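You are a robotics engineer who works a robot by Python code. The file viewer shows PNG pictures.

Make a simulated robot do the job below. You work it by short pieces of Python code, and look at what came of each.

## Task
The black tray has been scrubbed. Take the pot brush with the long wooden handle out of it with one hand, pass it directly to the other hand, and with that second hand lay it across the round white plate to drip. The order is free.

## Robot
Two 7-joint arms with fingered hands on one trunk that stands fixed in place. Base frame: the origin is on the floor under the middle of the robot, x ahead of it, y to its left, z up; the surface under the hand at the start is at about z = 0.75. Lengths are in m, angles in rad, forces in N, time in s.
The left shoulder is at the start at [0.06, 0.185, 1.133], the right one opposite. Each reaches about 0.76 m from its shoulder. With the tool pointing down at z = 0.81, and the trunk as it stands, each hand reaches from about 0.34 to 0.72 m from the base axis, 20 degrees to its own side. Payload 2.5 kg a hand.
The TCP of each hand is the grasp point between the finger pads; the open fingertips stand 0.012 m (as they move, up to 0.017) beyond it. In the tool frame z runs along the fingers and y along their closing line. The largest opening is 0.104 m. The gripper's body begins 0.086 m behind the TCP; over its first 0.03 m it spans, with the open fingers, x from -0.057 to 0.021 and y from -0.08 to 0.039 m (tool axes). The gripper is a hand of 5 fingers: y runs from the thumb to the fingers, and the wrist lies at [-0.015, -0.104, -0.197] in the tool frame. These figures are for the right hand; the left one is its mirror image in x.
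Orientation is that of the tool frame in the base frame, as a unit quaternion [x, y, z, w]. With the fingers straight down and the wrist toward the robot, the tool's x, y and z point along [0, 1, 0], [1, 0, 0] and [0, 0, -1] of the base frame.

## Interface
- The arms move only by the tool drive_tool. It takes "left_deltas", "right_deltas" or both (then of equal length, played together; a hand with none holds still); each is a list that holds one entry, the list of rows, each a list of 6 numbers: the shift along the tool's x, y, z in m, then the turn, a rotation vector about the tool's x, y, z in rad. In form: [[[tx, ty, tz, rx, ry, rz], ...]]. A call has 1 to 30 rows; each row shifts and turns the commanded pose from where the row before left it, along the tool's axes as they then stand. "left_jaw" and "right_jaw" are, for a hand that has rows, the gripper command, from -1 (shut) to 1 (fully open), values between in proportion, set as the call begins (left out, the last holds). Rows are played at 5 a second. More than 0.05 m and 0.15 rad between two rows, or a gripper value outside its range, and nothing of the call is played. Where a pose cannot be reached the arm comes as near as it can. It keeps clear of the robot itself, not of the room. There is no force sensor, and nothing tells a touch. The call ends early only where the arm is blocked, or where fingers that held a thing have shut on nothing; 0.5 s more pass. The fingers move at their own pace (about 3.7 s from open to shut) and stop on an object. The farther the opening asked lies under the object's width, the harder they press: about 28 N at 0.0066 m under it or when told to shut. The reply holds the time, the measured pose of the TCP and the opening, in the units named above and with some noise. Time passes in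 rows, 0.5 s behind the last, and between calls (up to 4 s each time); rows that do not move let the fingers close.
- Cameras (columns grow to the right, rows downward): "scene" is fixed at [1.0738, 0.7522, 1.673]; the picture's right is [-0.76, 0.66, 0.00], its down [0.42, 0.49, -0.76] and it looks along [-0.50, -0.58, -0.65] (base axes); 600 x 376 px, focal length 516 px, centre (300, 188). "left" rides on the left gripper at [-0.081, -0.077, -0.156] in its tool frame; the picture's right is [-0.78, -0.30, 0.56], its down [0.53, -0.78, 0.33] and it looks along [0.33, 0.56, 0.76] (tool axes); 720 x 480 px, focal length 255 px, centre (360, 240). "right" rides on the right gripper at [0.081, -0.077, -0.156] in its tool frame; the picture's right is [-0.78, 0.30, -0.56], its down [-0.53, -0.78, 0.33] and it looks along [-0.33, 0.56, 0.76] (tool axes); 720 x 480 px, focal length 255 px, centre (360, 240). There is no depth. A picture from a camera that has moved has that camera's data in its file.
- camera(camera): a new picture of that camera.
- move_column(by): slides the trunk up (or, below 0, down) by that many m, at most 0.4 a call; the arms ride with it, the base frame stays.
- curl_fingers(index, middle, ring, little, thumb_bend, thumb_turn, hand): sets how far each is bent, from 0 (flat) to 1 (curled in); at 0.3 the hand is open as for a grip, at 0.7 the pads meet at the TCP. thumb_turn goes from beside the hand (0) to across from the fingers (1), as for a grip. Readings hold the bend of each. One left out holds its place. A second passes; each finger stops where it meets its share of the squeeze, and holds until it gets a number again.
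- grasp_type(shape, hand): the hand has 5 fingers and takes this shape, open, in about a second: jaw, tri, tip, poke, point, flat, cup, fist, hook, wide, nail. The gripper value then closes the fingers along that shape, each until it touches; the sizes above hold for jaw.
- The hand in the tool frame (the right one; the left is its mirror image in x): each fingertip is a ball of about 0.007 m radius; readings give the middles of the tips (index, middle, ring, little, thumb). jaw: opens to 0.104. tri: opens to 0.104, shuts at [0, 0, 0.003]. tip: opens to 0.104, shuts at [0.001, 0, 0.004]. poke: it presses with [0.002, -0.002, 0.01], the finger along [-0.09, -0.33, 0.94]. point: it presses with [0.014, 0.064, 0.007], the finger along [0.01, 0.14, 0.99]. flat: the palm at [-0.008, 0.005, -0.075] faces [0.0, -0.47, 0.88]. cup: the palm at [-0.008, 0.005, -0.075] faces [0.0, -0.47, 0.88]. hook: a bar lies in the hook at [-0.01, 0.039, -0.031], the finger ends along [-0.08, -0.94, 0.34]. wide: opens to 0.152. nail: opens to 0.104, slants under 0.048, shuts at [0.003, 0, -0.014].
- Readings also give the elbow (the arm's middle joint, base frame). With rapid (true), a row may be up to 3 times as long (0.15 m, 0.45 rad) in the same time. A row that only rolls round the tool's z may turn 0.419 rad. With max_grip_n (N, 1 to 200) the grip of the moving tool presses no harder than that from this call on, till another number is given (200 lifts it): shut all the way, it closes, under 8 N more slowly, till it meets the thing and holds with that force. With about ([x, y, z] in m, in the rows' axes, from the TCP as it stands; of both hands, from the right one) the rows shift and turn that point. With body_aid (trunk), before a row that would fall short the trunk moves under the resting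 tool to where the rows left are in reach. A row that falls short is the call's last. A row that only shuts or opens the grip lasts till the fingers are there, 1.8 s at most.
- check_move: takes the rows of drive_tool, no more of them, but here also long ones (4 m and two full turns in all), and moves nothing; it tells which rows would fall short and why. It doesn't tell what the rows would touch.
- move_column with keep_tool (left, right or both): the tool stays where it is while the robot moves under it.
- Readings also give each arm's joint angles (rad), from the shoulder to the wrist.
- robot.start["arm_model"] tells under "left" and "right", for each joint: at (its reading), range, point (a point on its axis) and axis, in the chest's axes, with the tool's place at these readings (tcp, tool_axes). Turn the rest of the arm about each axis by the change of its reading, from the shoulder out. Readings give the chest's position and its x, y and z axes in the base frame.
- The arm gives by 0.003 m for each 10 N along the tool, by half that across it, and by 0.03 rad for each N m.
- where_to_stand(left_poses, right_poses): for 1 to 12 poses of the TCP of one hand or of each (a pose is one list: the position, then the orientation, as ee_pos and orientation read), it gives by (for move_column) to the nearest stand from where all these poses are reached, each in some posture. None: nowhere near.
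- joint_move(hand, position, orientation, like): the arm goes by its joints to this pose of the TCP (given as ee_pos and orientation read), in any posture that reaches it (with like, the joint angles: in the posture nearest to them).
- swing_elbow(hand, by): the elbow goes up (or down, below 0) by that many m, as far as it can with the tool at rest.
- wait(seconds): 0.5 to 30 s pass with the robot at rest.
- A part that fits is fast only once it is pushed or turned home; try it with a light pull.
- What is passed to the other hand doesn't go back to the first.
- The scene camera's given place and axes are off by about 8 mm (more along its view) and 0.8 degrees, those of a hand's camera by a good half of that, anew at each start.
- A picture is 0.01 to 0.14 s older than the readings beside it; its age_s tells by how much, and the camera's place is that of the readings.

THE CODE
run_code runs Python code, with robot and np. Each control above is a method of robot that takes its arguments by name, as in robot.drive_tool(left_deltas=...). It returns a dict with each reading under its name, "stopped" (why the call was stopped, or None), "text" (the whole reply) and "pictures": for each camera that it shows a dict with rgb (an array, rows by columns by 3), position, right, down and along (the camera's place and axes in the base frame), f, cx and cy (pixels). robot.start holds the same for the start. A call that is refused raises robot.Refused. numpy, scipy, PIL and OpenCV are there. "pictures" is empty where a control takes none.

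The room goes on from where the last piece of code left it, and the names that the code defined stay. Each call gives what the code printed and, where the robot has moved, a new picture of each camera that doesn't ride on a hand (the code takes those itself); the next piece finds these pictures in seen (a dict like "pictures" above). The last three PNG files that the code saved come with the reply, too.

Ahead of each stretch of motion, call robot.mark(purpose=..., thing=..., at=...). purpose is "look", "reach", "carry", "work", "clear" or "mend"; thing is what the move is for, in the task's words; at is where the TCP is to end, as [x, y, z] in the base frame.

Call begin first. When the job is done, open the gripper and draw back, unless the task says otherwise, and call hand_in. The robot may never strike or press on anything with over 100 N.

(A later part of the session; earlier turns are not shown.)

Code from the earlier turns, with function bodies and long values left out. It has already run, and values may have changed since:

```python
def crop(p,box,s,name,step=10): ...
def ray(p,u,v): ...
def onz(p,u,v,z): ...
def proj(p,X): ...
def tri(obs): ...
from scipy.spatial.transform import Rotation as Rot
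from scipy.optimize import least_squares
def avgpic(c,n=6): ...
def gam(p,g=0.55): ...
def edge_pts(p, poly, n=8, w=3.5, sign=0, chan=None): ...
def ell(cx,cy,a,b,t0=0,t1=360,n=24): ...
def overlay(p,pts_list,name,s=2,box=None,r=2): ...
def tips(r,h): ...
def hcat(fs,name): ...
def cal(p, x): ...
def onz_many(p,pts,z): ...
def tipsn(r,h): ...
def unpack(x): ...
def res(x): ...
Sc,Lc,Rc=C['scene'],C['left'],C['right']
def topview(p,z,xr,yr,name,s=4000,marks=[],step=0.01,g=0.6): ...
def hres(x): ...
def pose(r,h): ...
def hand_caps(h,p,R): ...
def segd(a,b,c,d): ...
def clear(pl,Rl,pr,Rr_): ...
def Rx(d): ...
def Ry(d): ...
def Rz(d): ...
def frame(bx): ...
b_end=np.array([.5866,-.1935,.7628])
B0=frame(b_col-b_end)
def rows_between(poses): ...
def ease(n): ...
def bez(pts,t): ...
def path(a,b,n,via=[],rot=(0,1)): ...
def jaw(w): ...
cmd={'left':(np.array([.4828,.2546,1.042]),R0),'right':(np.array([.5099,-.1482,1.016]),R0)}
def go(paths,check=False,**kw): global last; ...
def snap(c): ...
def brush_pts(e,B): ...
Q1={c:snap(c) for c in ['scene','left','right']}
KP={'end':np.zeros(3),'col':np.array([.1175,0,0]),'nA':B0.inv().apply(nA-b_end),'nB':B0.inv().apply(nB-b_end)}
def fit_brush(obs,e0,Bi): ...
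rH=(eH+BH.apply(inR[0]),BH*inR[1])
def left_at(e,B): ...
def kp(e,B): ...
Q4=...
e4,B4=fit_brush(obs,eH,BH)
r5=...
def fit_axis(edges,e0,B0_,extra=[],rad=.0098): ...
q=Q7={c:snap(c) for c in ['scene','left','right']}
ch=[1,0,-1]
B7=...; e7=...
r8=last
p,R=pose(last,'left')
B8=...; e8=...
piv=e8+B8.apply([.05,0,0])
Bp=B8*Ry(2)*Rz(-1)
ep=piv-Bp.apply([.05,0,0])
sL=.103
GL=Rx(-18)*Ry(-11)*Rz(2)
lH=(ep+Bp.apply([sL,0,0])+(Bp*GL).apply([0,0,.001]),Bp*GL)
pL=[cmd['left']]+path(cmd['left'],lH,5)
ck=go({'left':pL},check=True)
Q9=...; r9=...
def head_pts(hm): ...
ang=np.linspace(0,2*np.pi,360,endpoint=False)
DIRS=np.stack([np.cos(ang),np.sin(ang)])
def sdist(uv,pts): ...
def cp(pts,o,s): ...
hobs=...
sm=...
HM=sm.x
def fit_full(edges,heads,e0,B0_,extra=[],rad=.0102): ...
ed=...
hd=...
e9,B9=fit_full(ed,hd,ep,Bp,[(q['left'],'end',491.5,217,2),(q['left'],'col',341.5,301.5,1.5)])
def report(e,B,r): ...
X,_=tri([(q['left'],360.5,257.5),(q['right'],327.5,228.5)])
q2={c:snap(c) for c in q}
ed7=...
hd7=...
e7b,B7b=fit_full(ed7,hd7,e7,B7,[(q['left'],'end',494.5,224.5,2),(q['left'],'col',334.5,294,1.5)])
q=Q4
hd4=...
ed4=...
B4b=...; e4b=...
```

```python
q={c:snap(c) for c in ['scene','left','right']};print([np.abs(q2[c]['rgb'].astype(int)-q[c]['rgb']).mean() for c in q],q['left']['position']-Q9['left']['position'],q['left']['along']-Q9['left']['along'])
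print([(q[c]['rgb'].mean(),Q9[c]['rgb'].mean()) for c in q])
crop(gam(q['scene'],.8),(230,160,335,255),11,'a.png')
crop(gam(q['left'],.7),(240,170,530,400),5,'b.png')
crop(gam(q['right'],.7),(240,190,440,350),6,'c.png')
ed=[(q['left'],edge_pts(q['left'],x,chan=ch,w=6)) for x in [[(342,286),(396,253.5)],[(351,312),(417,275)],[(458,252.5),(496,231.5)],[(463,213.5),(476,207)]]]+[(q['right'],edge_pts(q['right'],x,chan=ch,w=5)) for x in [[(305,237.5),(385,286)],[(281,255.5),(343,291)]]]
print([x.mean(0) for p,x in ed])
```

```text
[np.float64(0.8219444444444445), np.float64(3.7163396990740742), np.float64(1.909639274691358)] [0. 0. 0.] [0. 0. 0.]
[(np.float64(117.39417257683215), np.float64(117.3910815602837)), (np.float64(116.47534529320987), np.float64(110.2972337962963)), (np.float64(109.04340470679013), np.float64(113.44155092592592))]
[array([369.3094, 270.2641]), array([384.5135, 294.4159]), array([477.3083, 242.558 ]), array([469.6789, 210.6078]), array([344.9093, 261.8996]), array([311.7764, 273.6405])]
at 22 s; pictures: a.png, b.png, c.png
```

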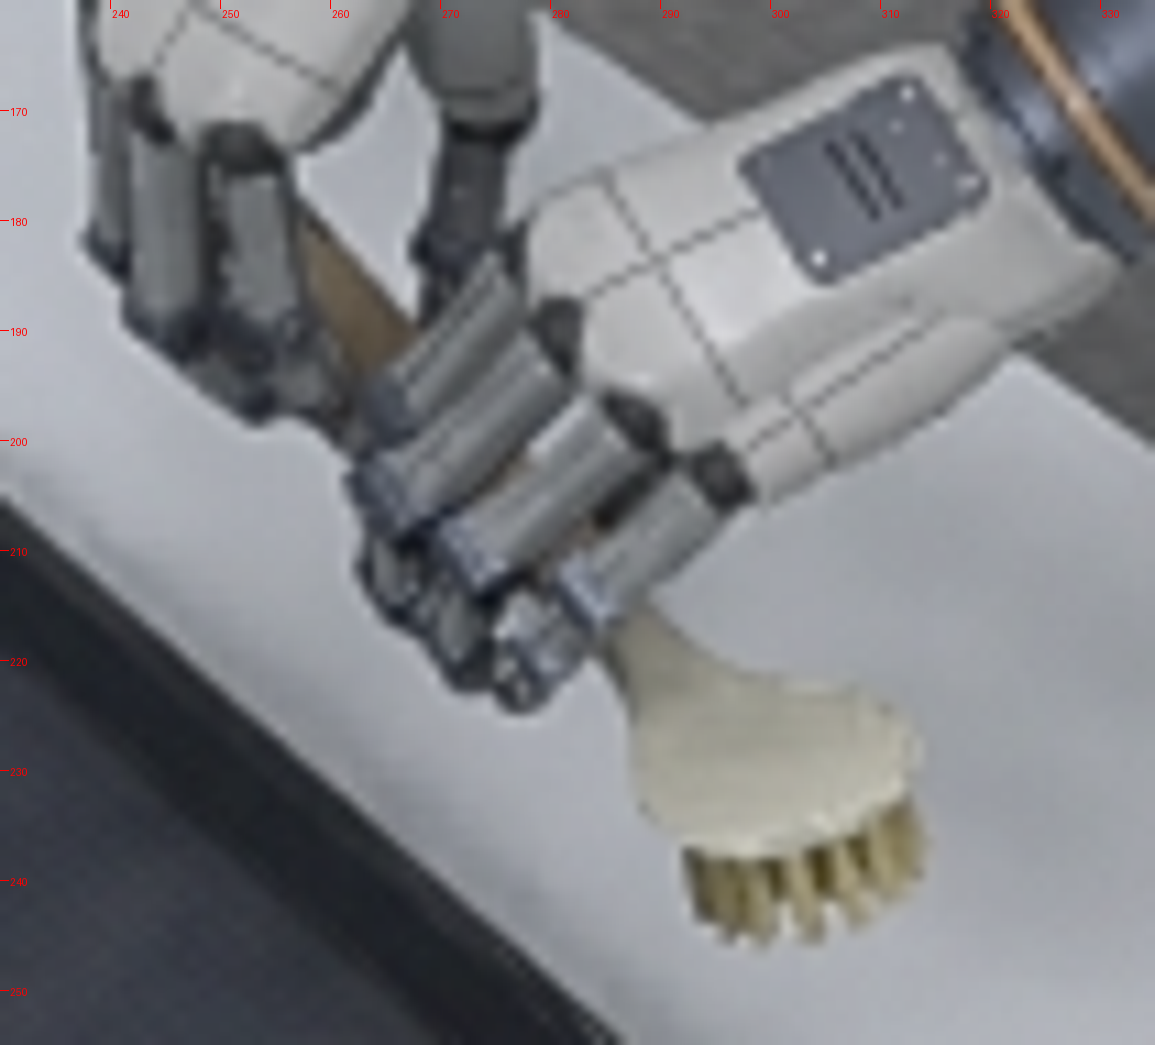

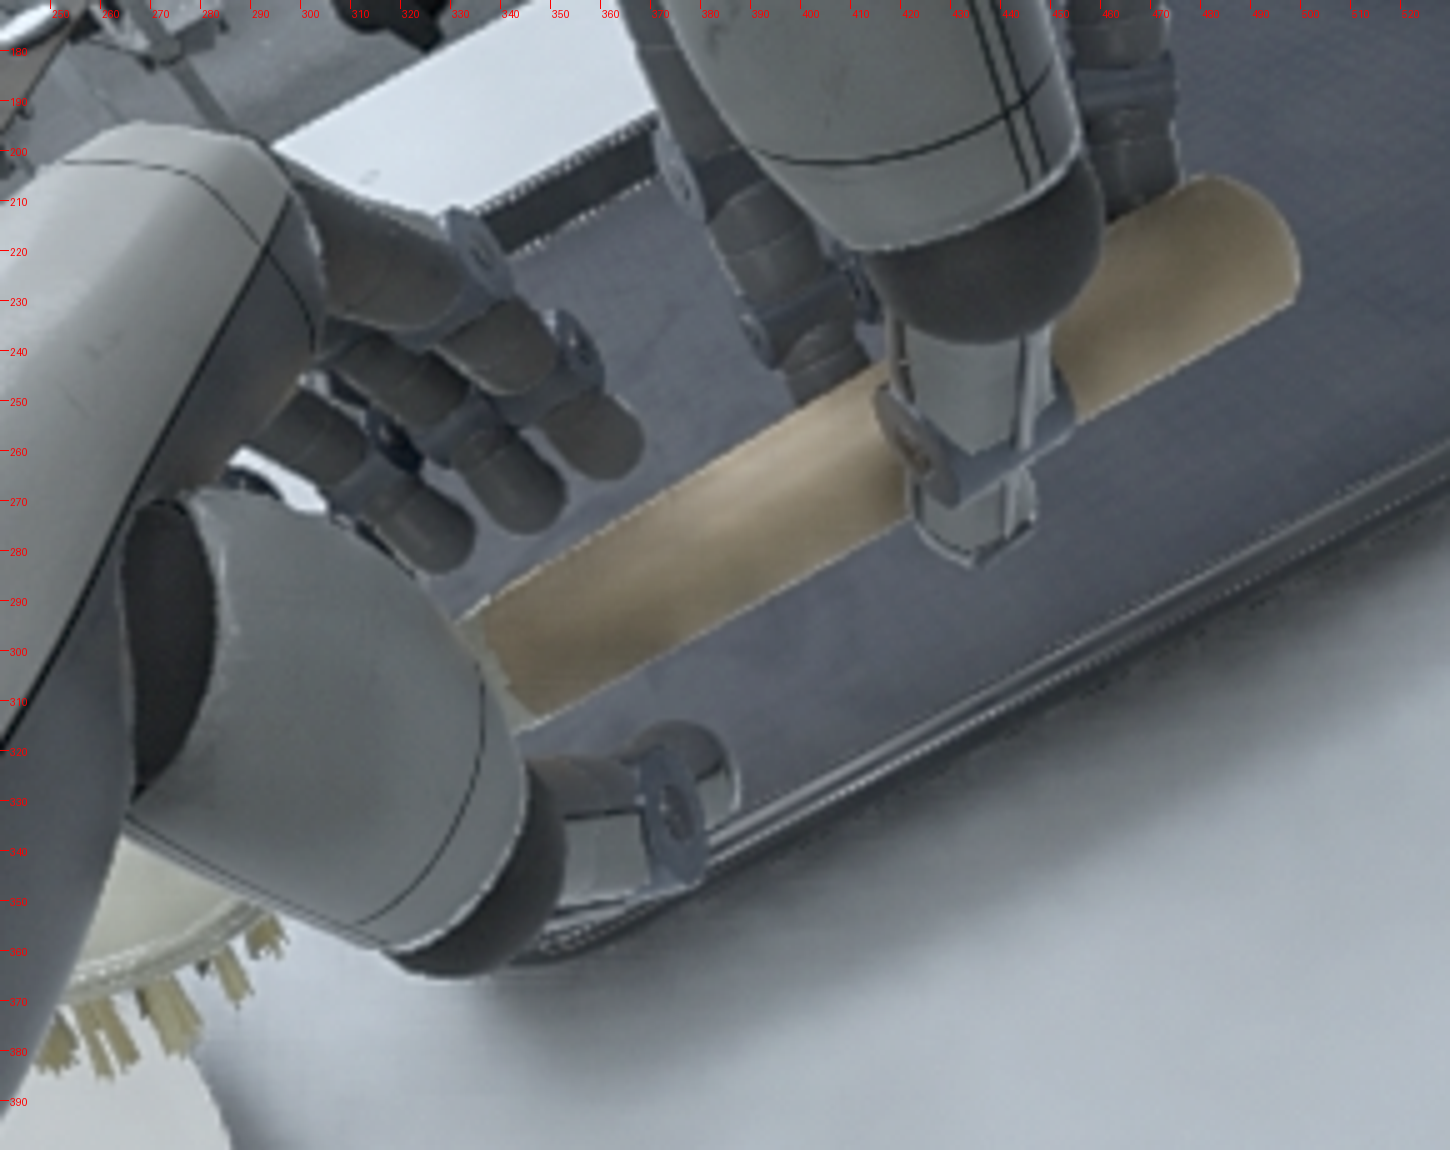

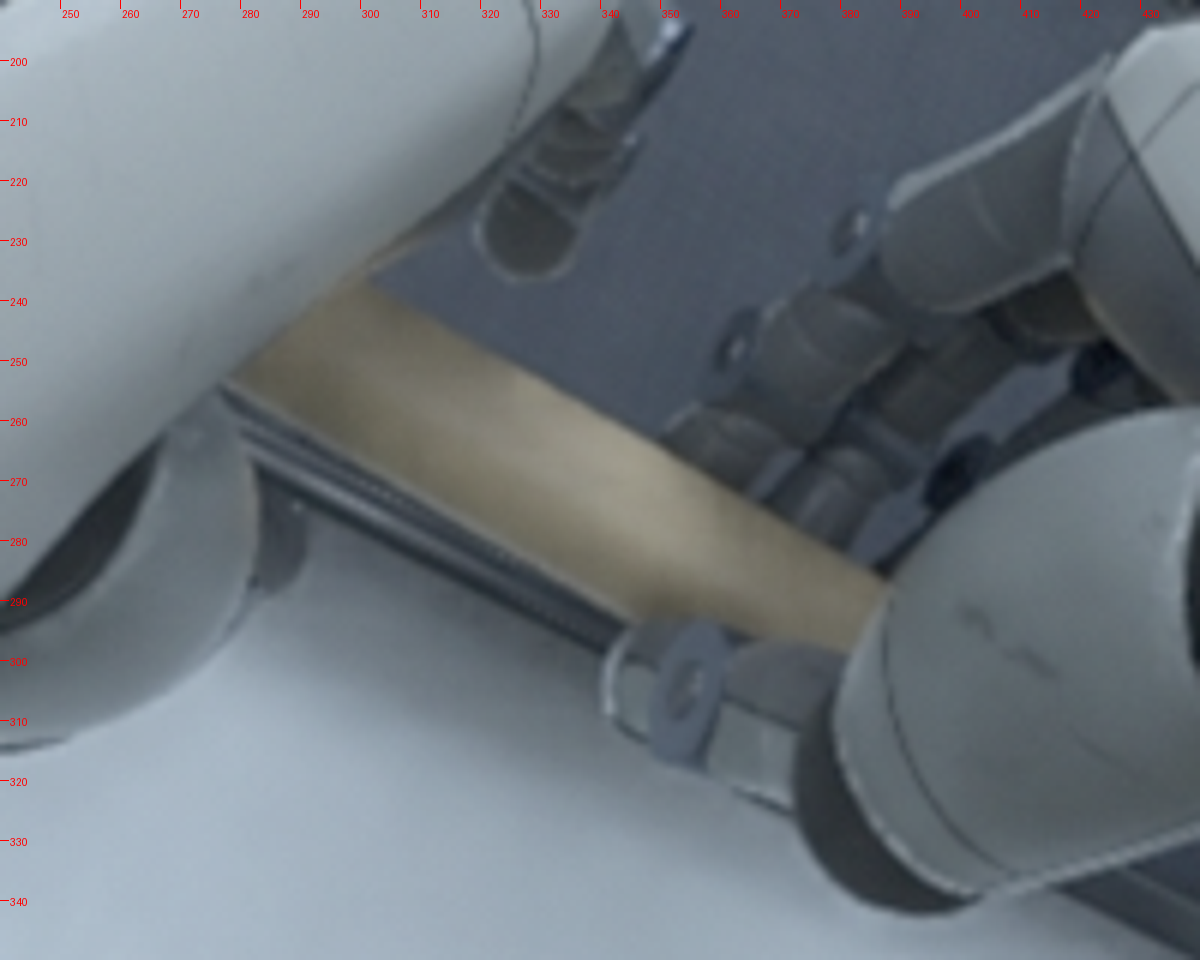

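```python
p,R=cmd['left'];lH=(p+R.apply([0,-.002,-.0028]),R)
robot.mark(purpose='mend',thing='pot brush',at=lH[0].tolist())
go({'left':[cmd['left'],lH,lH]},left_jaw=-1,max_grip_n=7.5)
q=Q10={c:snap(c) for c in ['scene','left','right']};r10=last
crop(gam(q['scene'],.8),(230,160,335,255),11,'a.png')
crop(gam(q['left'],.7),(240,170,530,400),5,'b.png')
crop(gam(q['right'],.7),(240,190,440,350),6,'c.png')
report(e9,B9,last)
```

```text
time: 22.8
left_ee_pos: [0.5359, 0.0617, 0.874]
left_orientation: [0.745, 0.629, 0.005, 0.222]
left_width: 0.0211
left_shape: jaw
left_bend: [0.63, 0.64, 0.66, 0.64, 0.61, 1.0]
left_fingertips: [[-0.0068, 0.0164, 0.0044], [0.0113, 0.0157, 0.0042], [0.0288, 0.0135, 0.0012], [0.0428, 0.0169, -0.0118], [-0.0003, -0.0192, 0.0026]]
left_joint angles: [0.539, 0.543, -0.663, 1.866, 0.387, -0.963, 0.763]
left_elbow: [0.193, 0.3126, 0.9391]
right_ee_pos: [0.5309, 0.0088, 0.8817]
right_orientation: [0.709, 0.703, 0.025, -0.052]
right_width: 0.0099
right_shape: jaw
right_bend: [0.66, 0.67, 0.68, 0.7, 0.64, 1.0]
right_fingertips: [[0.0071, 0.0128, 0.0033], [-0.0105, 0.0118, 0.0024], [-0.028, 0.0106, -0.0013], [-0.0417, 0.009, -0.0119], [0.0007, -0.0163, 0.0025]]
right_joint angles: [1.18, 0.314, -1.234, 1.534, -2.464, 1.4, -1.977]
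right_elbow: [0.3062, -0.2527, 1.0409]
left joints allow a turn about the tool's z of: [3.316, -1.222]
trunk travel left (down, up): [-0.529, 0.411]
chest position: [0.0015, 0.0001, 1.1339]
chest axes: [[1.0, 0.0, 0.0], [0.0, 1.0, 0.0], [0.0, 0.0, 1.0]]
left err [0.0017 0.0006 0.0002] [-0.0038  0.0018  0.0052]
right [[ 0.0582  0.015   0.0017]
 [ 0.0409  0.0159  0.0052]
 [ 0.023   0.0167  0.0059]
 [ 0.007   0.017  -0.001 ]
 [ 0.0485 -0.0132  0.0018]]
left (rolled) [[ 0.0945  0.018   0.0039]
 [ 0.1124  0.0182  0.0066]
 [ 0.1303  0.0169  0.0064]
 [ 0.146   0.021  -0.0042]
 [ 0.103  -0.0173  0.0034]] [-19.0375  -9.1534   2.8975] roll of brush 3.247770342551912
axis in tool [-0.0002 -0.0019 -0.0007] 0.10275003560003142
at 23 s; pictures: scene, a.png, b.png, c.png
```

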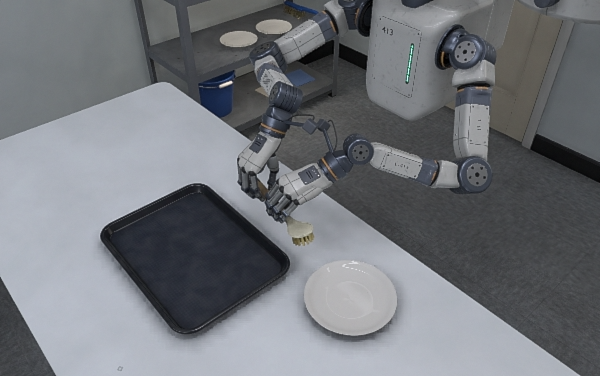

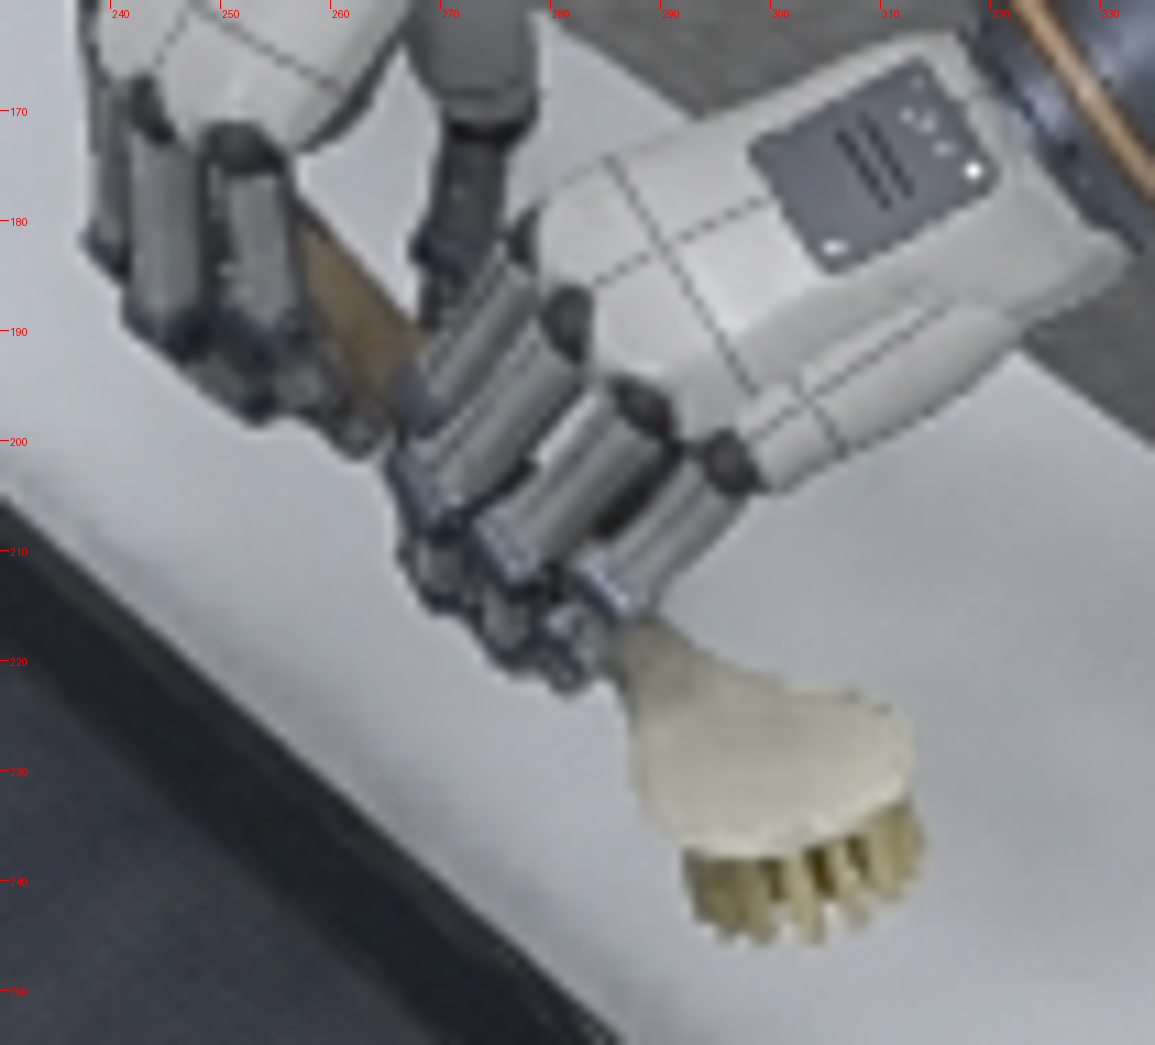

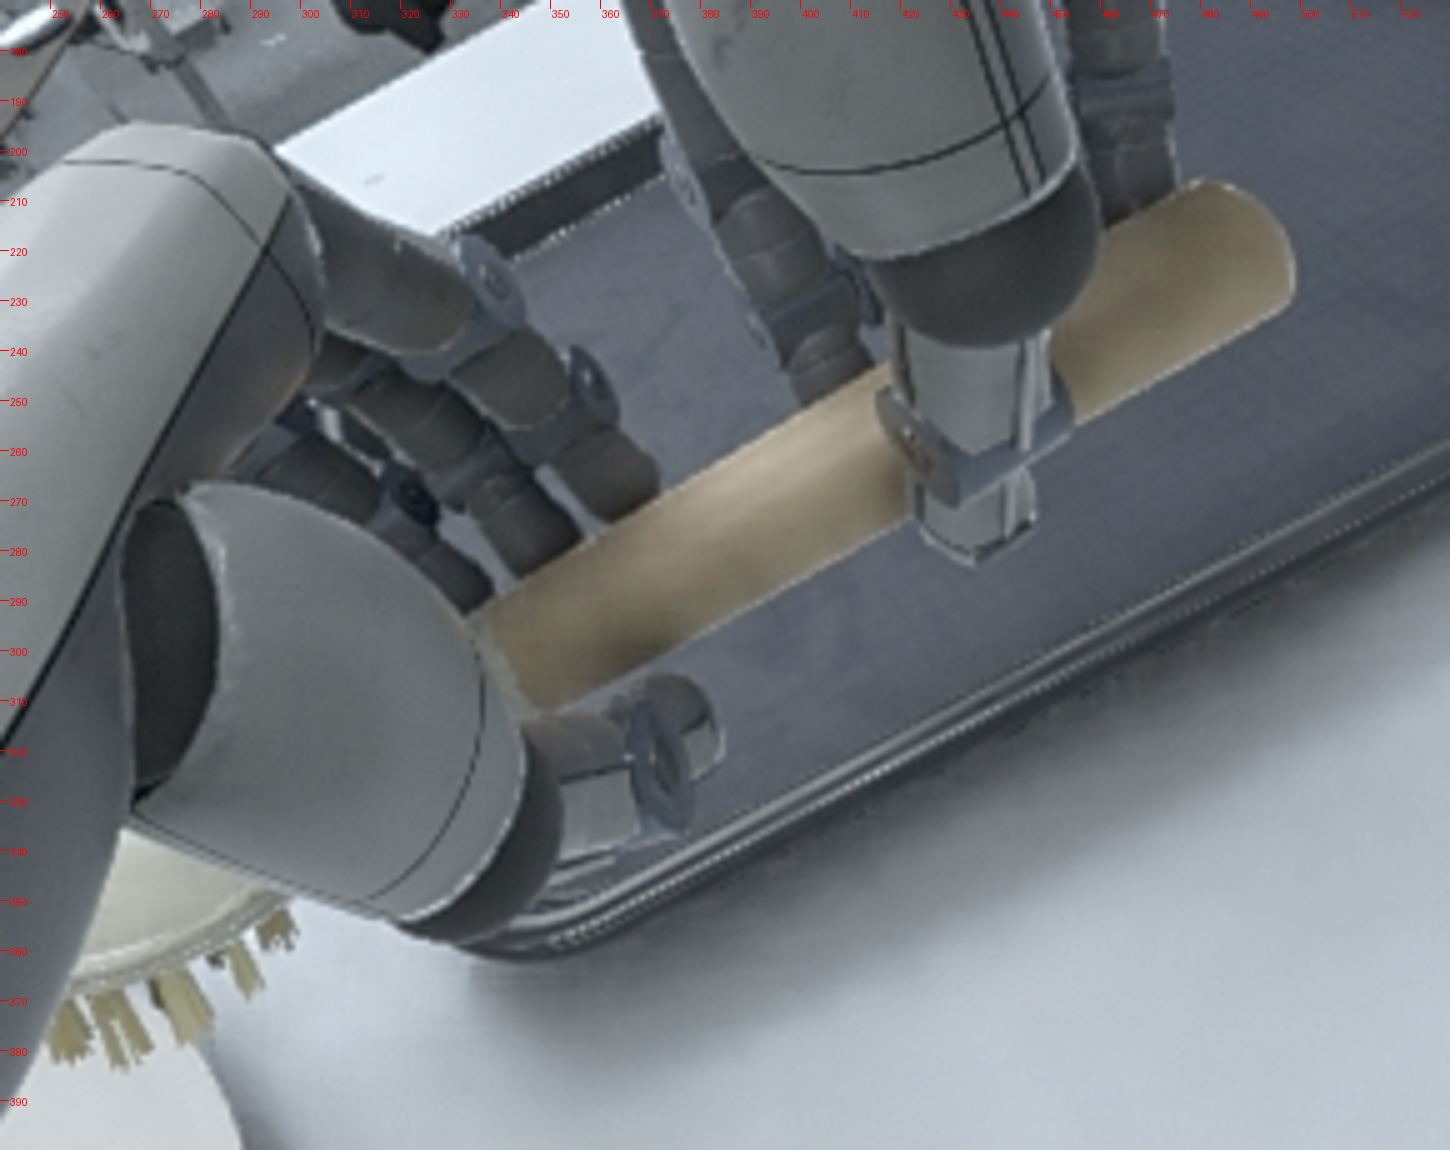

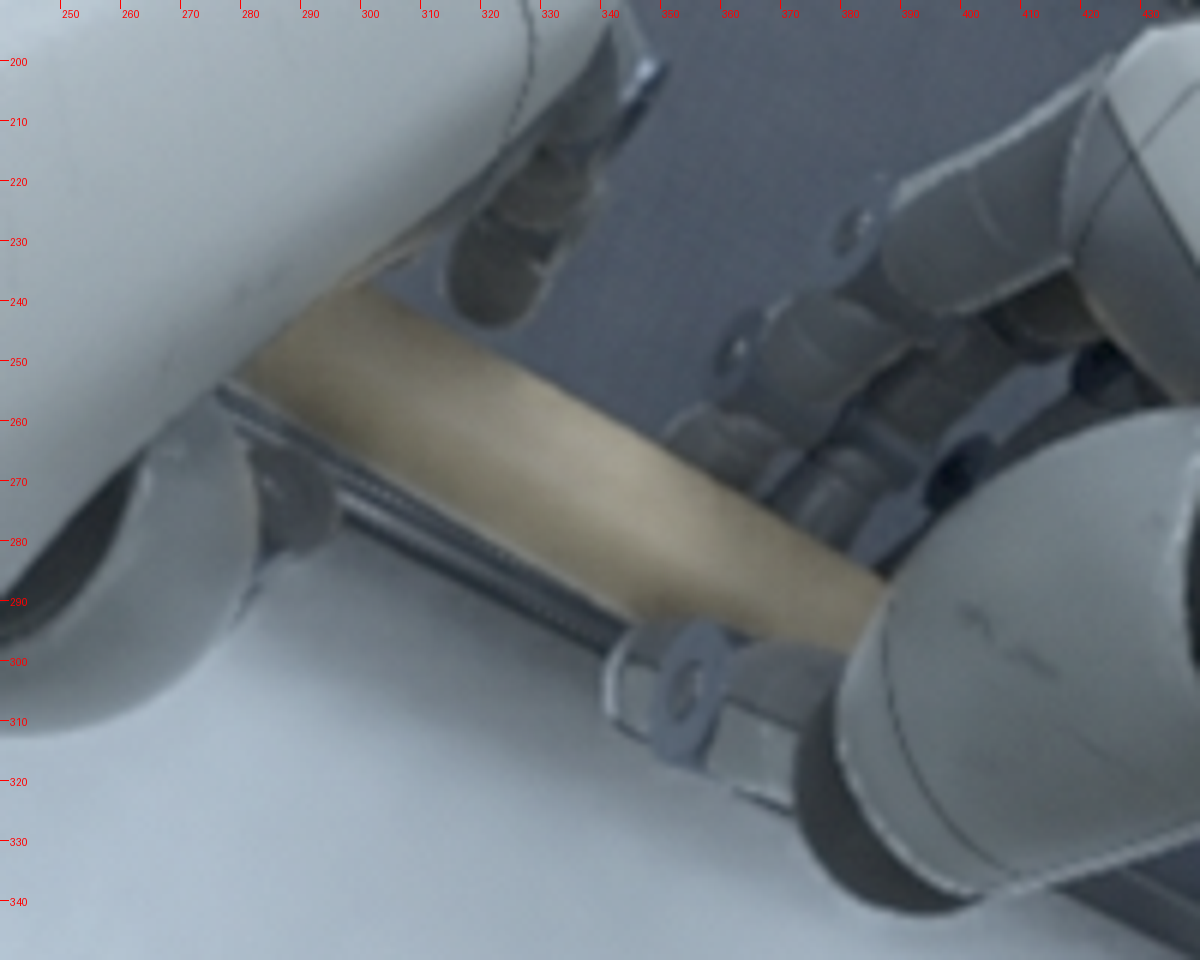

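```python
last=robot.wait(seconds=.6);print(last['text'])
q=Q11={c:snap(c) for c in ['scene','left','right']};r11=last
crop(gam(q['scene'],.8),(230,160,335,255),11,'a.png')
crop(gam(q['left'],.7),(240,170,530,400),5,'b.png')
crop(gam(q['right'],.7),(240,190,440,350),6,'c.png')
report(e9,B9,last)
```

```text
time: 23.4
left_ee_pos: [0.5359, 0.0616, 0.8739]
left_orientation: [0.745, 0.629, 0.005, 0.222]
left_width: 0.0152
left_shape: jaw
left_bend: [0.64, 0.66, 0.69, 0.69, 0.63, 1.0]
left_fingertips: [[-0.0061, 0.0148, 0.0039], [0.0109, 0.012, 0.0047], [0.0284, 0.0101, 0.0001], [0.0416, 0.0108, -0.012], [0.0004, -0.0164, 0.0034]]
left_joint angles: [0.539, 0.543, -0.665, 1.866, 0.389, -0.963, 0.763]
left_elbow: [0.198, 0.3135, 0.938]
right_ee_pos: [0.531, 0.0088, 0.8819]
right_orientation: [0.709, 0.703, 0.026, -0.051]
right_width: 0.0099
right_shape: jaw
right_bend: [0.66, 0.67, 0.68, 0.7, 0.64, 1.0]
right_fingertips: [[0.007, 0.0121, 0.0042], [-0.0105, 0.0118, 0.0024], [-0.0268, 0.0107, -0.0005], [-0.0393, 0.0088, -0.0126], [0.0007, -0.0163, 0.0025]]
right_joint angles: [1.18, 0.314, -1.234, 1.534, -2.464, 1.4, -1.977]
right_elbow: [0.3062, -0.2527, 1.0409]
trunk travel left (down, up): [-0.529, 0.411]
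chest position: [0.0015, 0.0001, 1.1339]
chest axes: [[1.0, 0.0, 0.0], [0.0, 1.0, 0.0], [0.0, 0.0, 1.0]]
right [[ 0.0582  0.0144  0.0023]
 [ 0.0408  0.016   0.0049]
 [ 0.0243  0.0167  0.0061]
 [ 0.0091  0.0167 -0.0025]
 [ 0.0485 -0.0131  0.0017]]
left (rolled) [[ 0.0953  0.0164  0.0036]
 [ 0.1121  0.0144  0.0071]
 [ 0.1301  0.0134  0.0054]
 [ 0.1451  0.0148 -0.0045]
 [ 0.1033 -0.0145  0.0044]] [-19.0375  -9.1534   2.8975] roll of brush 3.247770342551912
axis in tool [-0.0002 -0.0019 -0.0008] 0.10266583941195606
at 23 s; pictures: scene, a.png, b.png, c.png
```

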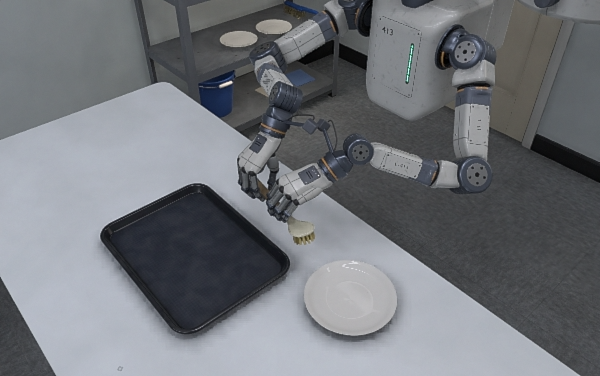

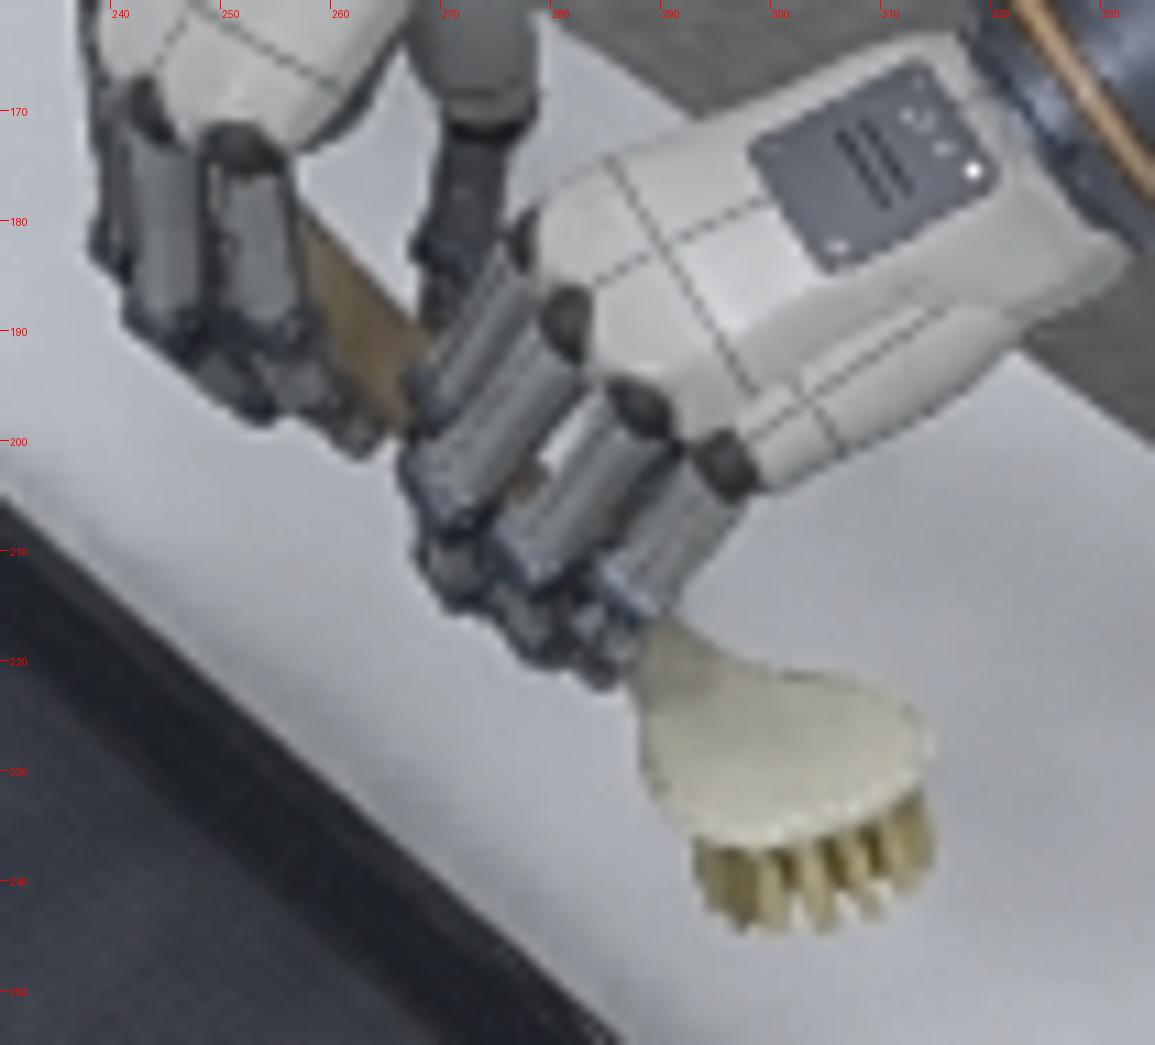

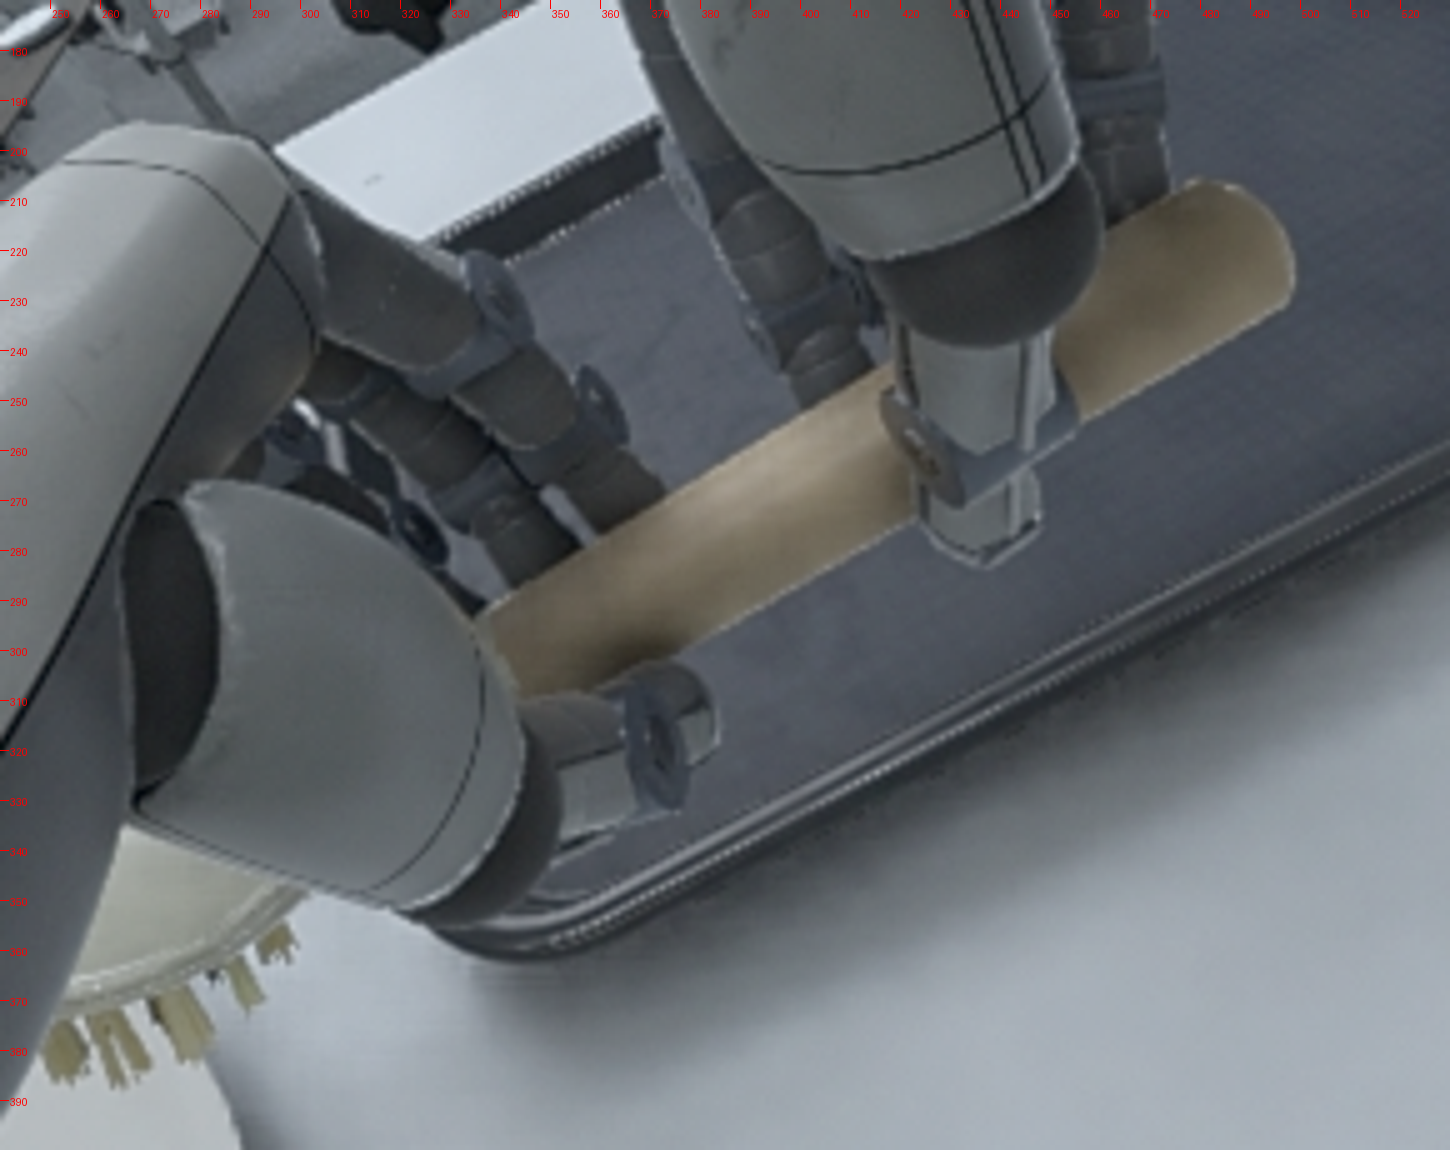

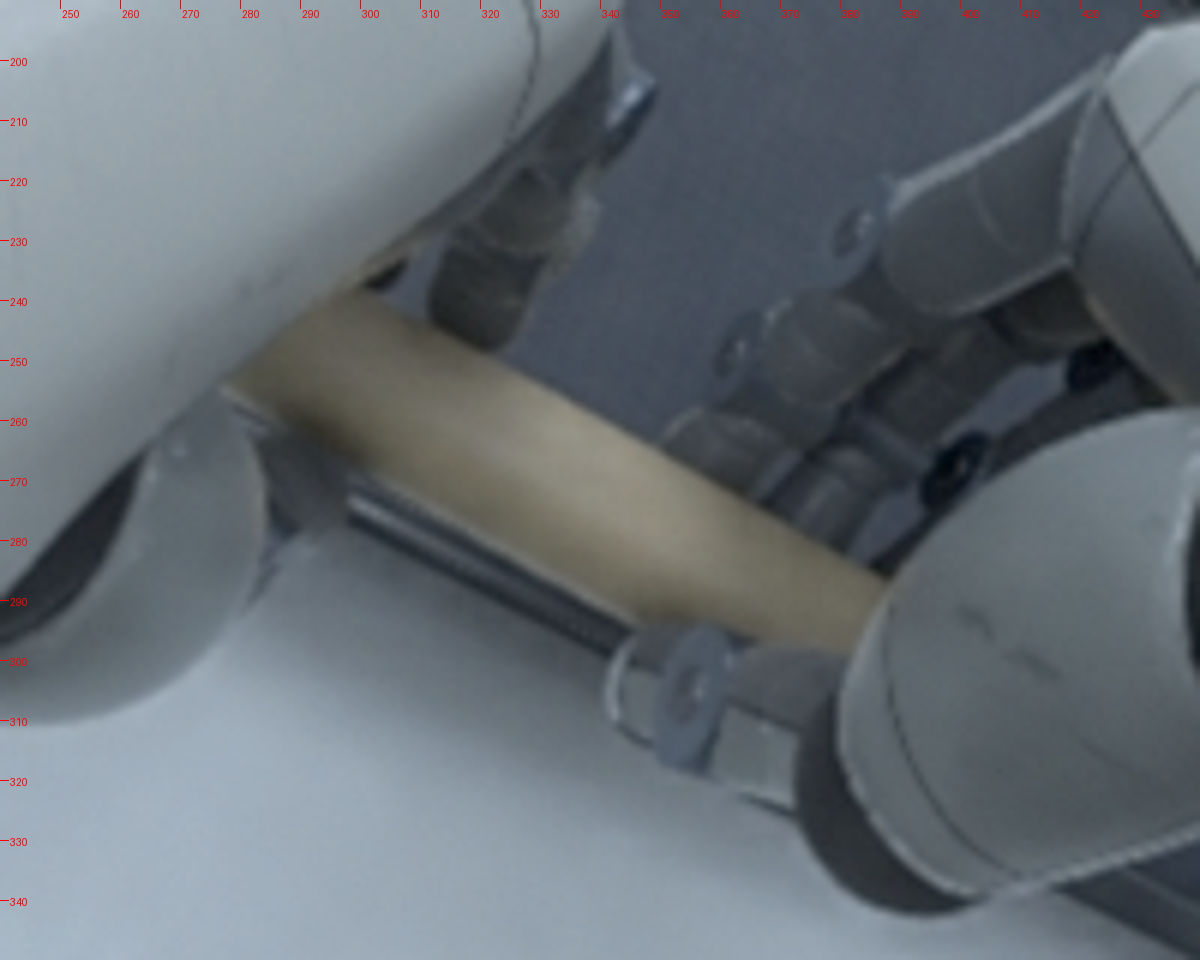

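```python
p,R=cmd['right'];rOff=(p+[0,-.03,.045],R)
pR=[cmd['right']]+path(cmd['right'],rOff,6,via=[p+[0,-.002,.03]])
print([clear(*cmd['left'],*a)[0] for a in pR])
robot.mark(purpose='clear',thing='pot brush',at=rOff[0].tolist())
go({'right':pR,'left':[cmd['left']]*len(pR)},right_jaw=jaw(.042),max_grip_n=10)
q=Q12={c:snap(c) for c in ['scene','left','right']};r12=last
crop(gam(q['scene'],.8),(230,160,335,255),11,'a.png')
crop(gam(q['left'],.7),(240,170,530,400),5,'b.png')
overlay(gam(q['right'],.8),[],'c.png')
```

```text
[(np.float64(0.0173), 'idx2', 'idx2'), (np.float64(0.0173), 'idx2', 'idx2'), (np.float64(0.0178), 'idx2', 'idx2'), (np.float64(0.0213), 'idx2', 'idx2'), (np.float64(0.0293), 'idx2', 'idx2'), (np.float64(0.0399), 'idx2', 'idx2'), (np.float64(0.0491), 'idx1', 'idx2'), (np.float64(0.0529), 'idx1', 'idx2')]
time: 26.1
left_ee_pos: [0.536, 0.0617, 0.8739]
left_orientation: [0.745, 0.629, 0.004, 0.221]
left_width: 0.0129
left_shape: jaw
left_bend: [0.65, 0.67, 0.69, 0.7, 0.64, 1.0]
left_fingertips: [[-0.0062, 0.0136, 0.0039], [0.0112, 0.0111, 0.0041], [0.028, 0.0085, -0.0004], [0.0427, 0.0096, -0.0127], [-0.0013, -0.0161, 0.0029]]
left_joint angles: [0.539, 0.543, -0.663, 1.866, 0.387, -0.963, 0.763]
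left_elbow: [0.1944, 0.314, 0.9372]
right_ee_pos: [0.5319, -0.0224, 0.9273]
right_orientation: [0.71, 0.702, 0.026, -0.052]
right_width: 0.0416
right_shape: jaw
right_bend: [0.53, 0.54, 0.54, 0.54, 0.54, 1.0]
right_fingertips: [[0.0061, 0.0276, 0.0042], [-0.0098, 0.0275, 0.0043], [-0.0271, 0.028, 0.0001], [-0.0415, 0.0303, -0.0124], [0.0001, -0.0297, 0.0026]]
right_joint angles: [1.255, 0.408, -1.175, 1.618, -2.358, 1.471, -2.028]
right_elbow: [0.3049, -0.2756, 1.0633]
left joints allow a turn about the tool's z of: [3.316, -1.745]
right joints allow a turn about the tool's z of: [1.571, -0.698]
trunk travel left (down, up): [-0.529, 0.411]
chest position: [0.0016, 0.0001, 1.1339]
chest axes: [[1.0, 0.0, -0.0001], [0.0, 1.0, 0.0], [0.0001, 0.0, 1.0]]
right err [ 0.0014 -0.0013  0.0003] [-0.0025  0.0006  0.0004]
left err [0.0018 0.0006 0.0001] [-0.001   0.0016  0.0048]
at 26 s; pictures: scene, a.png, b.png, c.png
```

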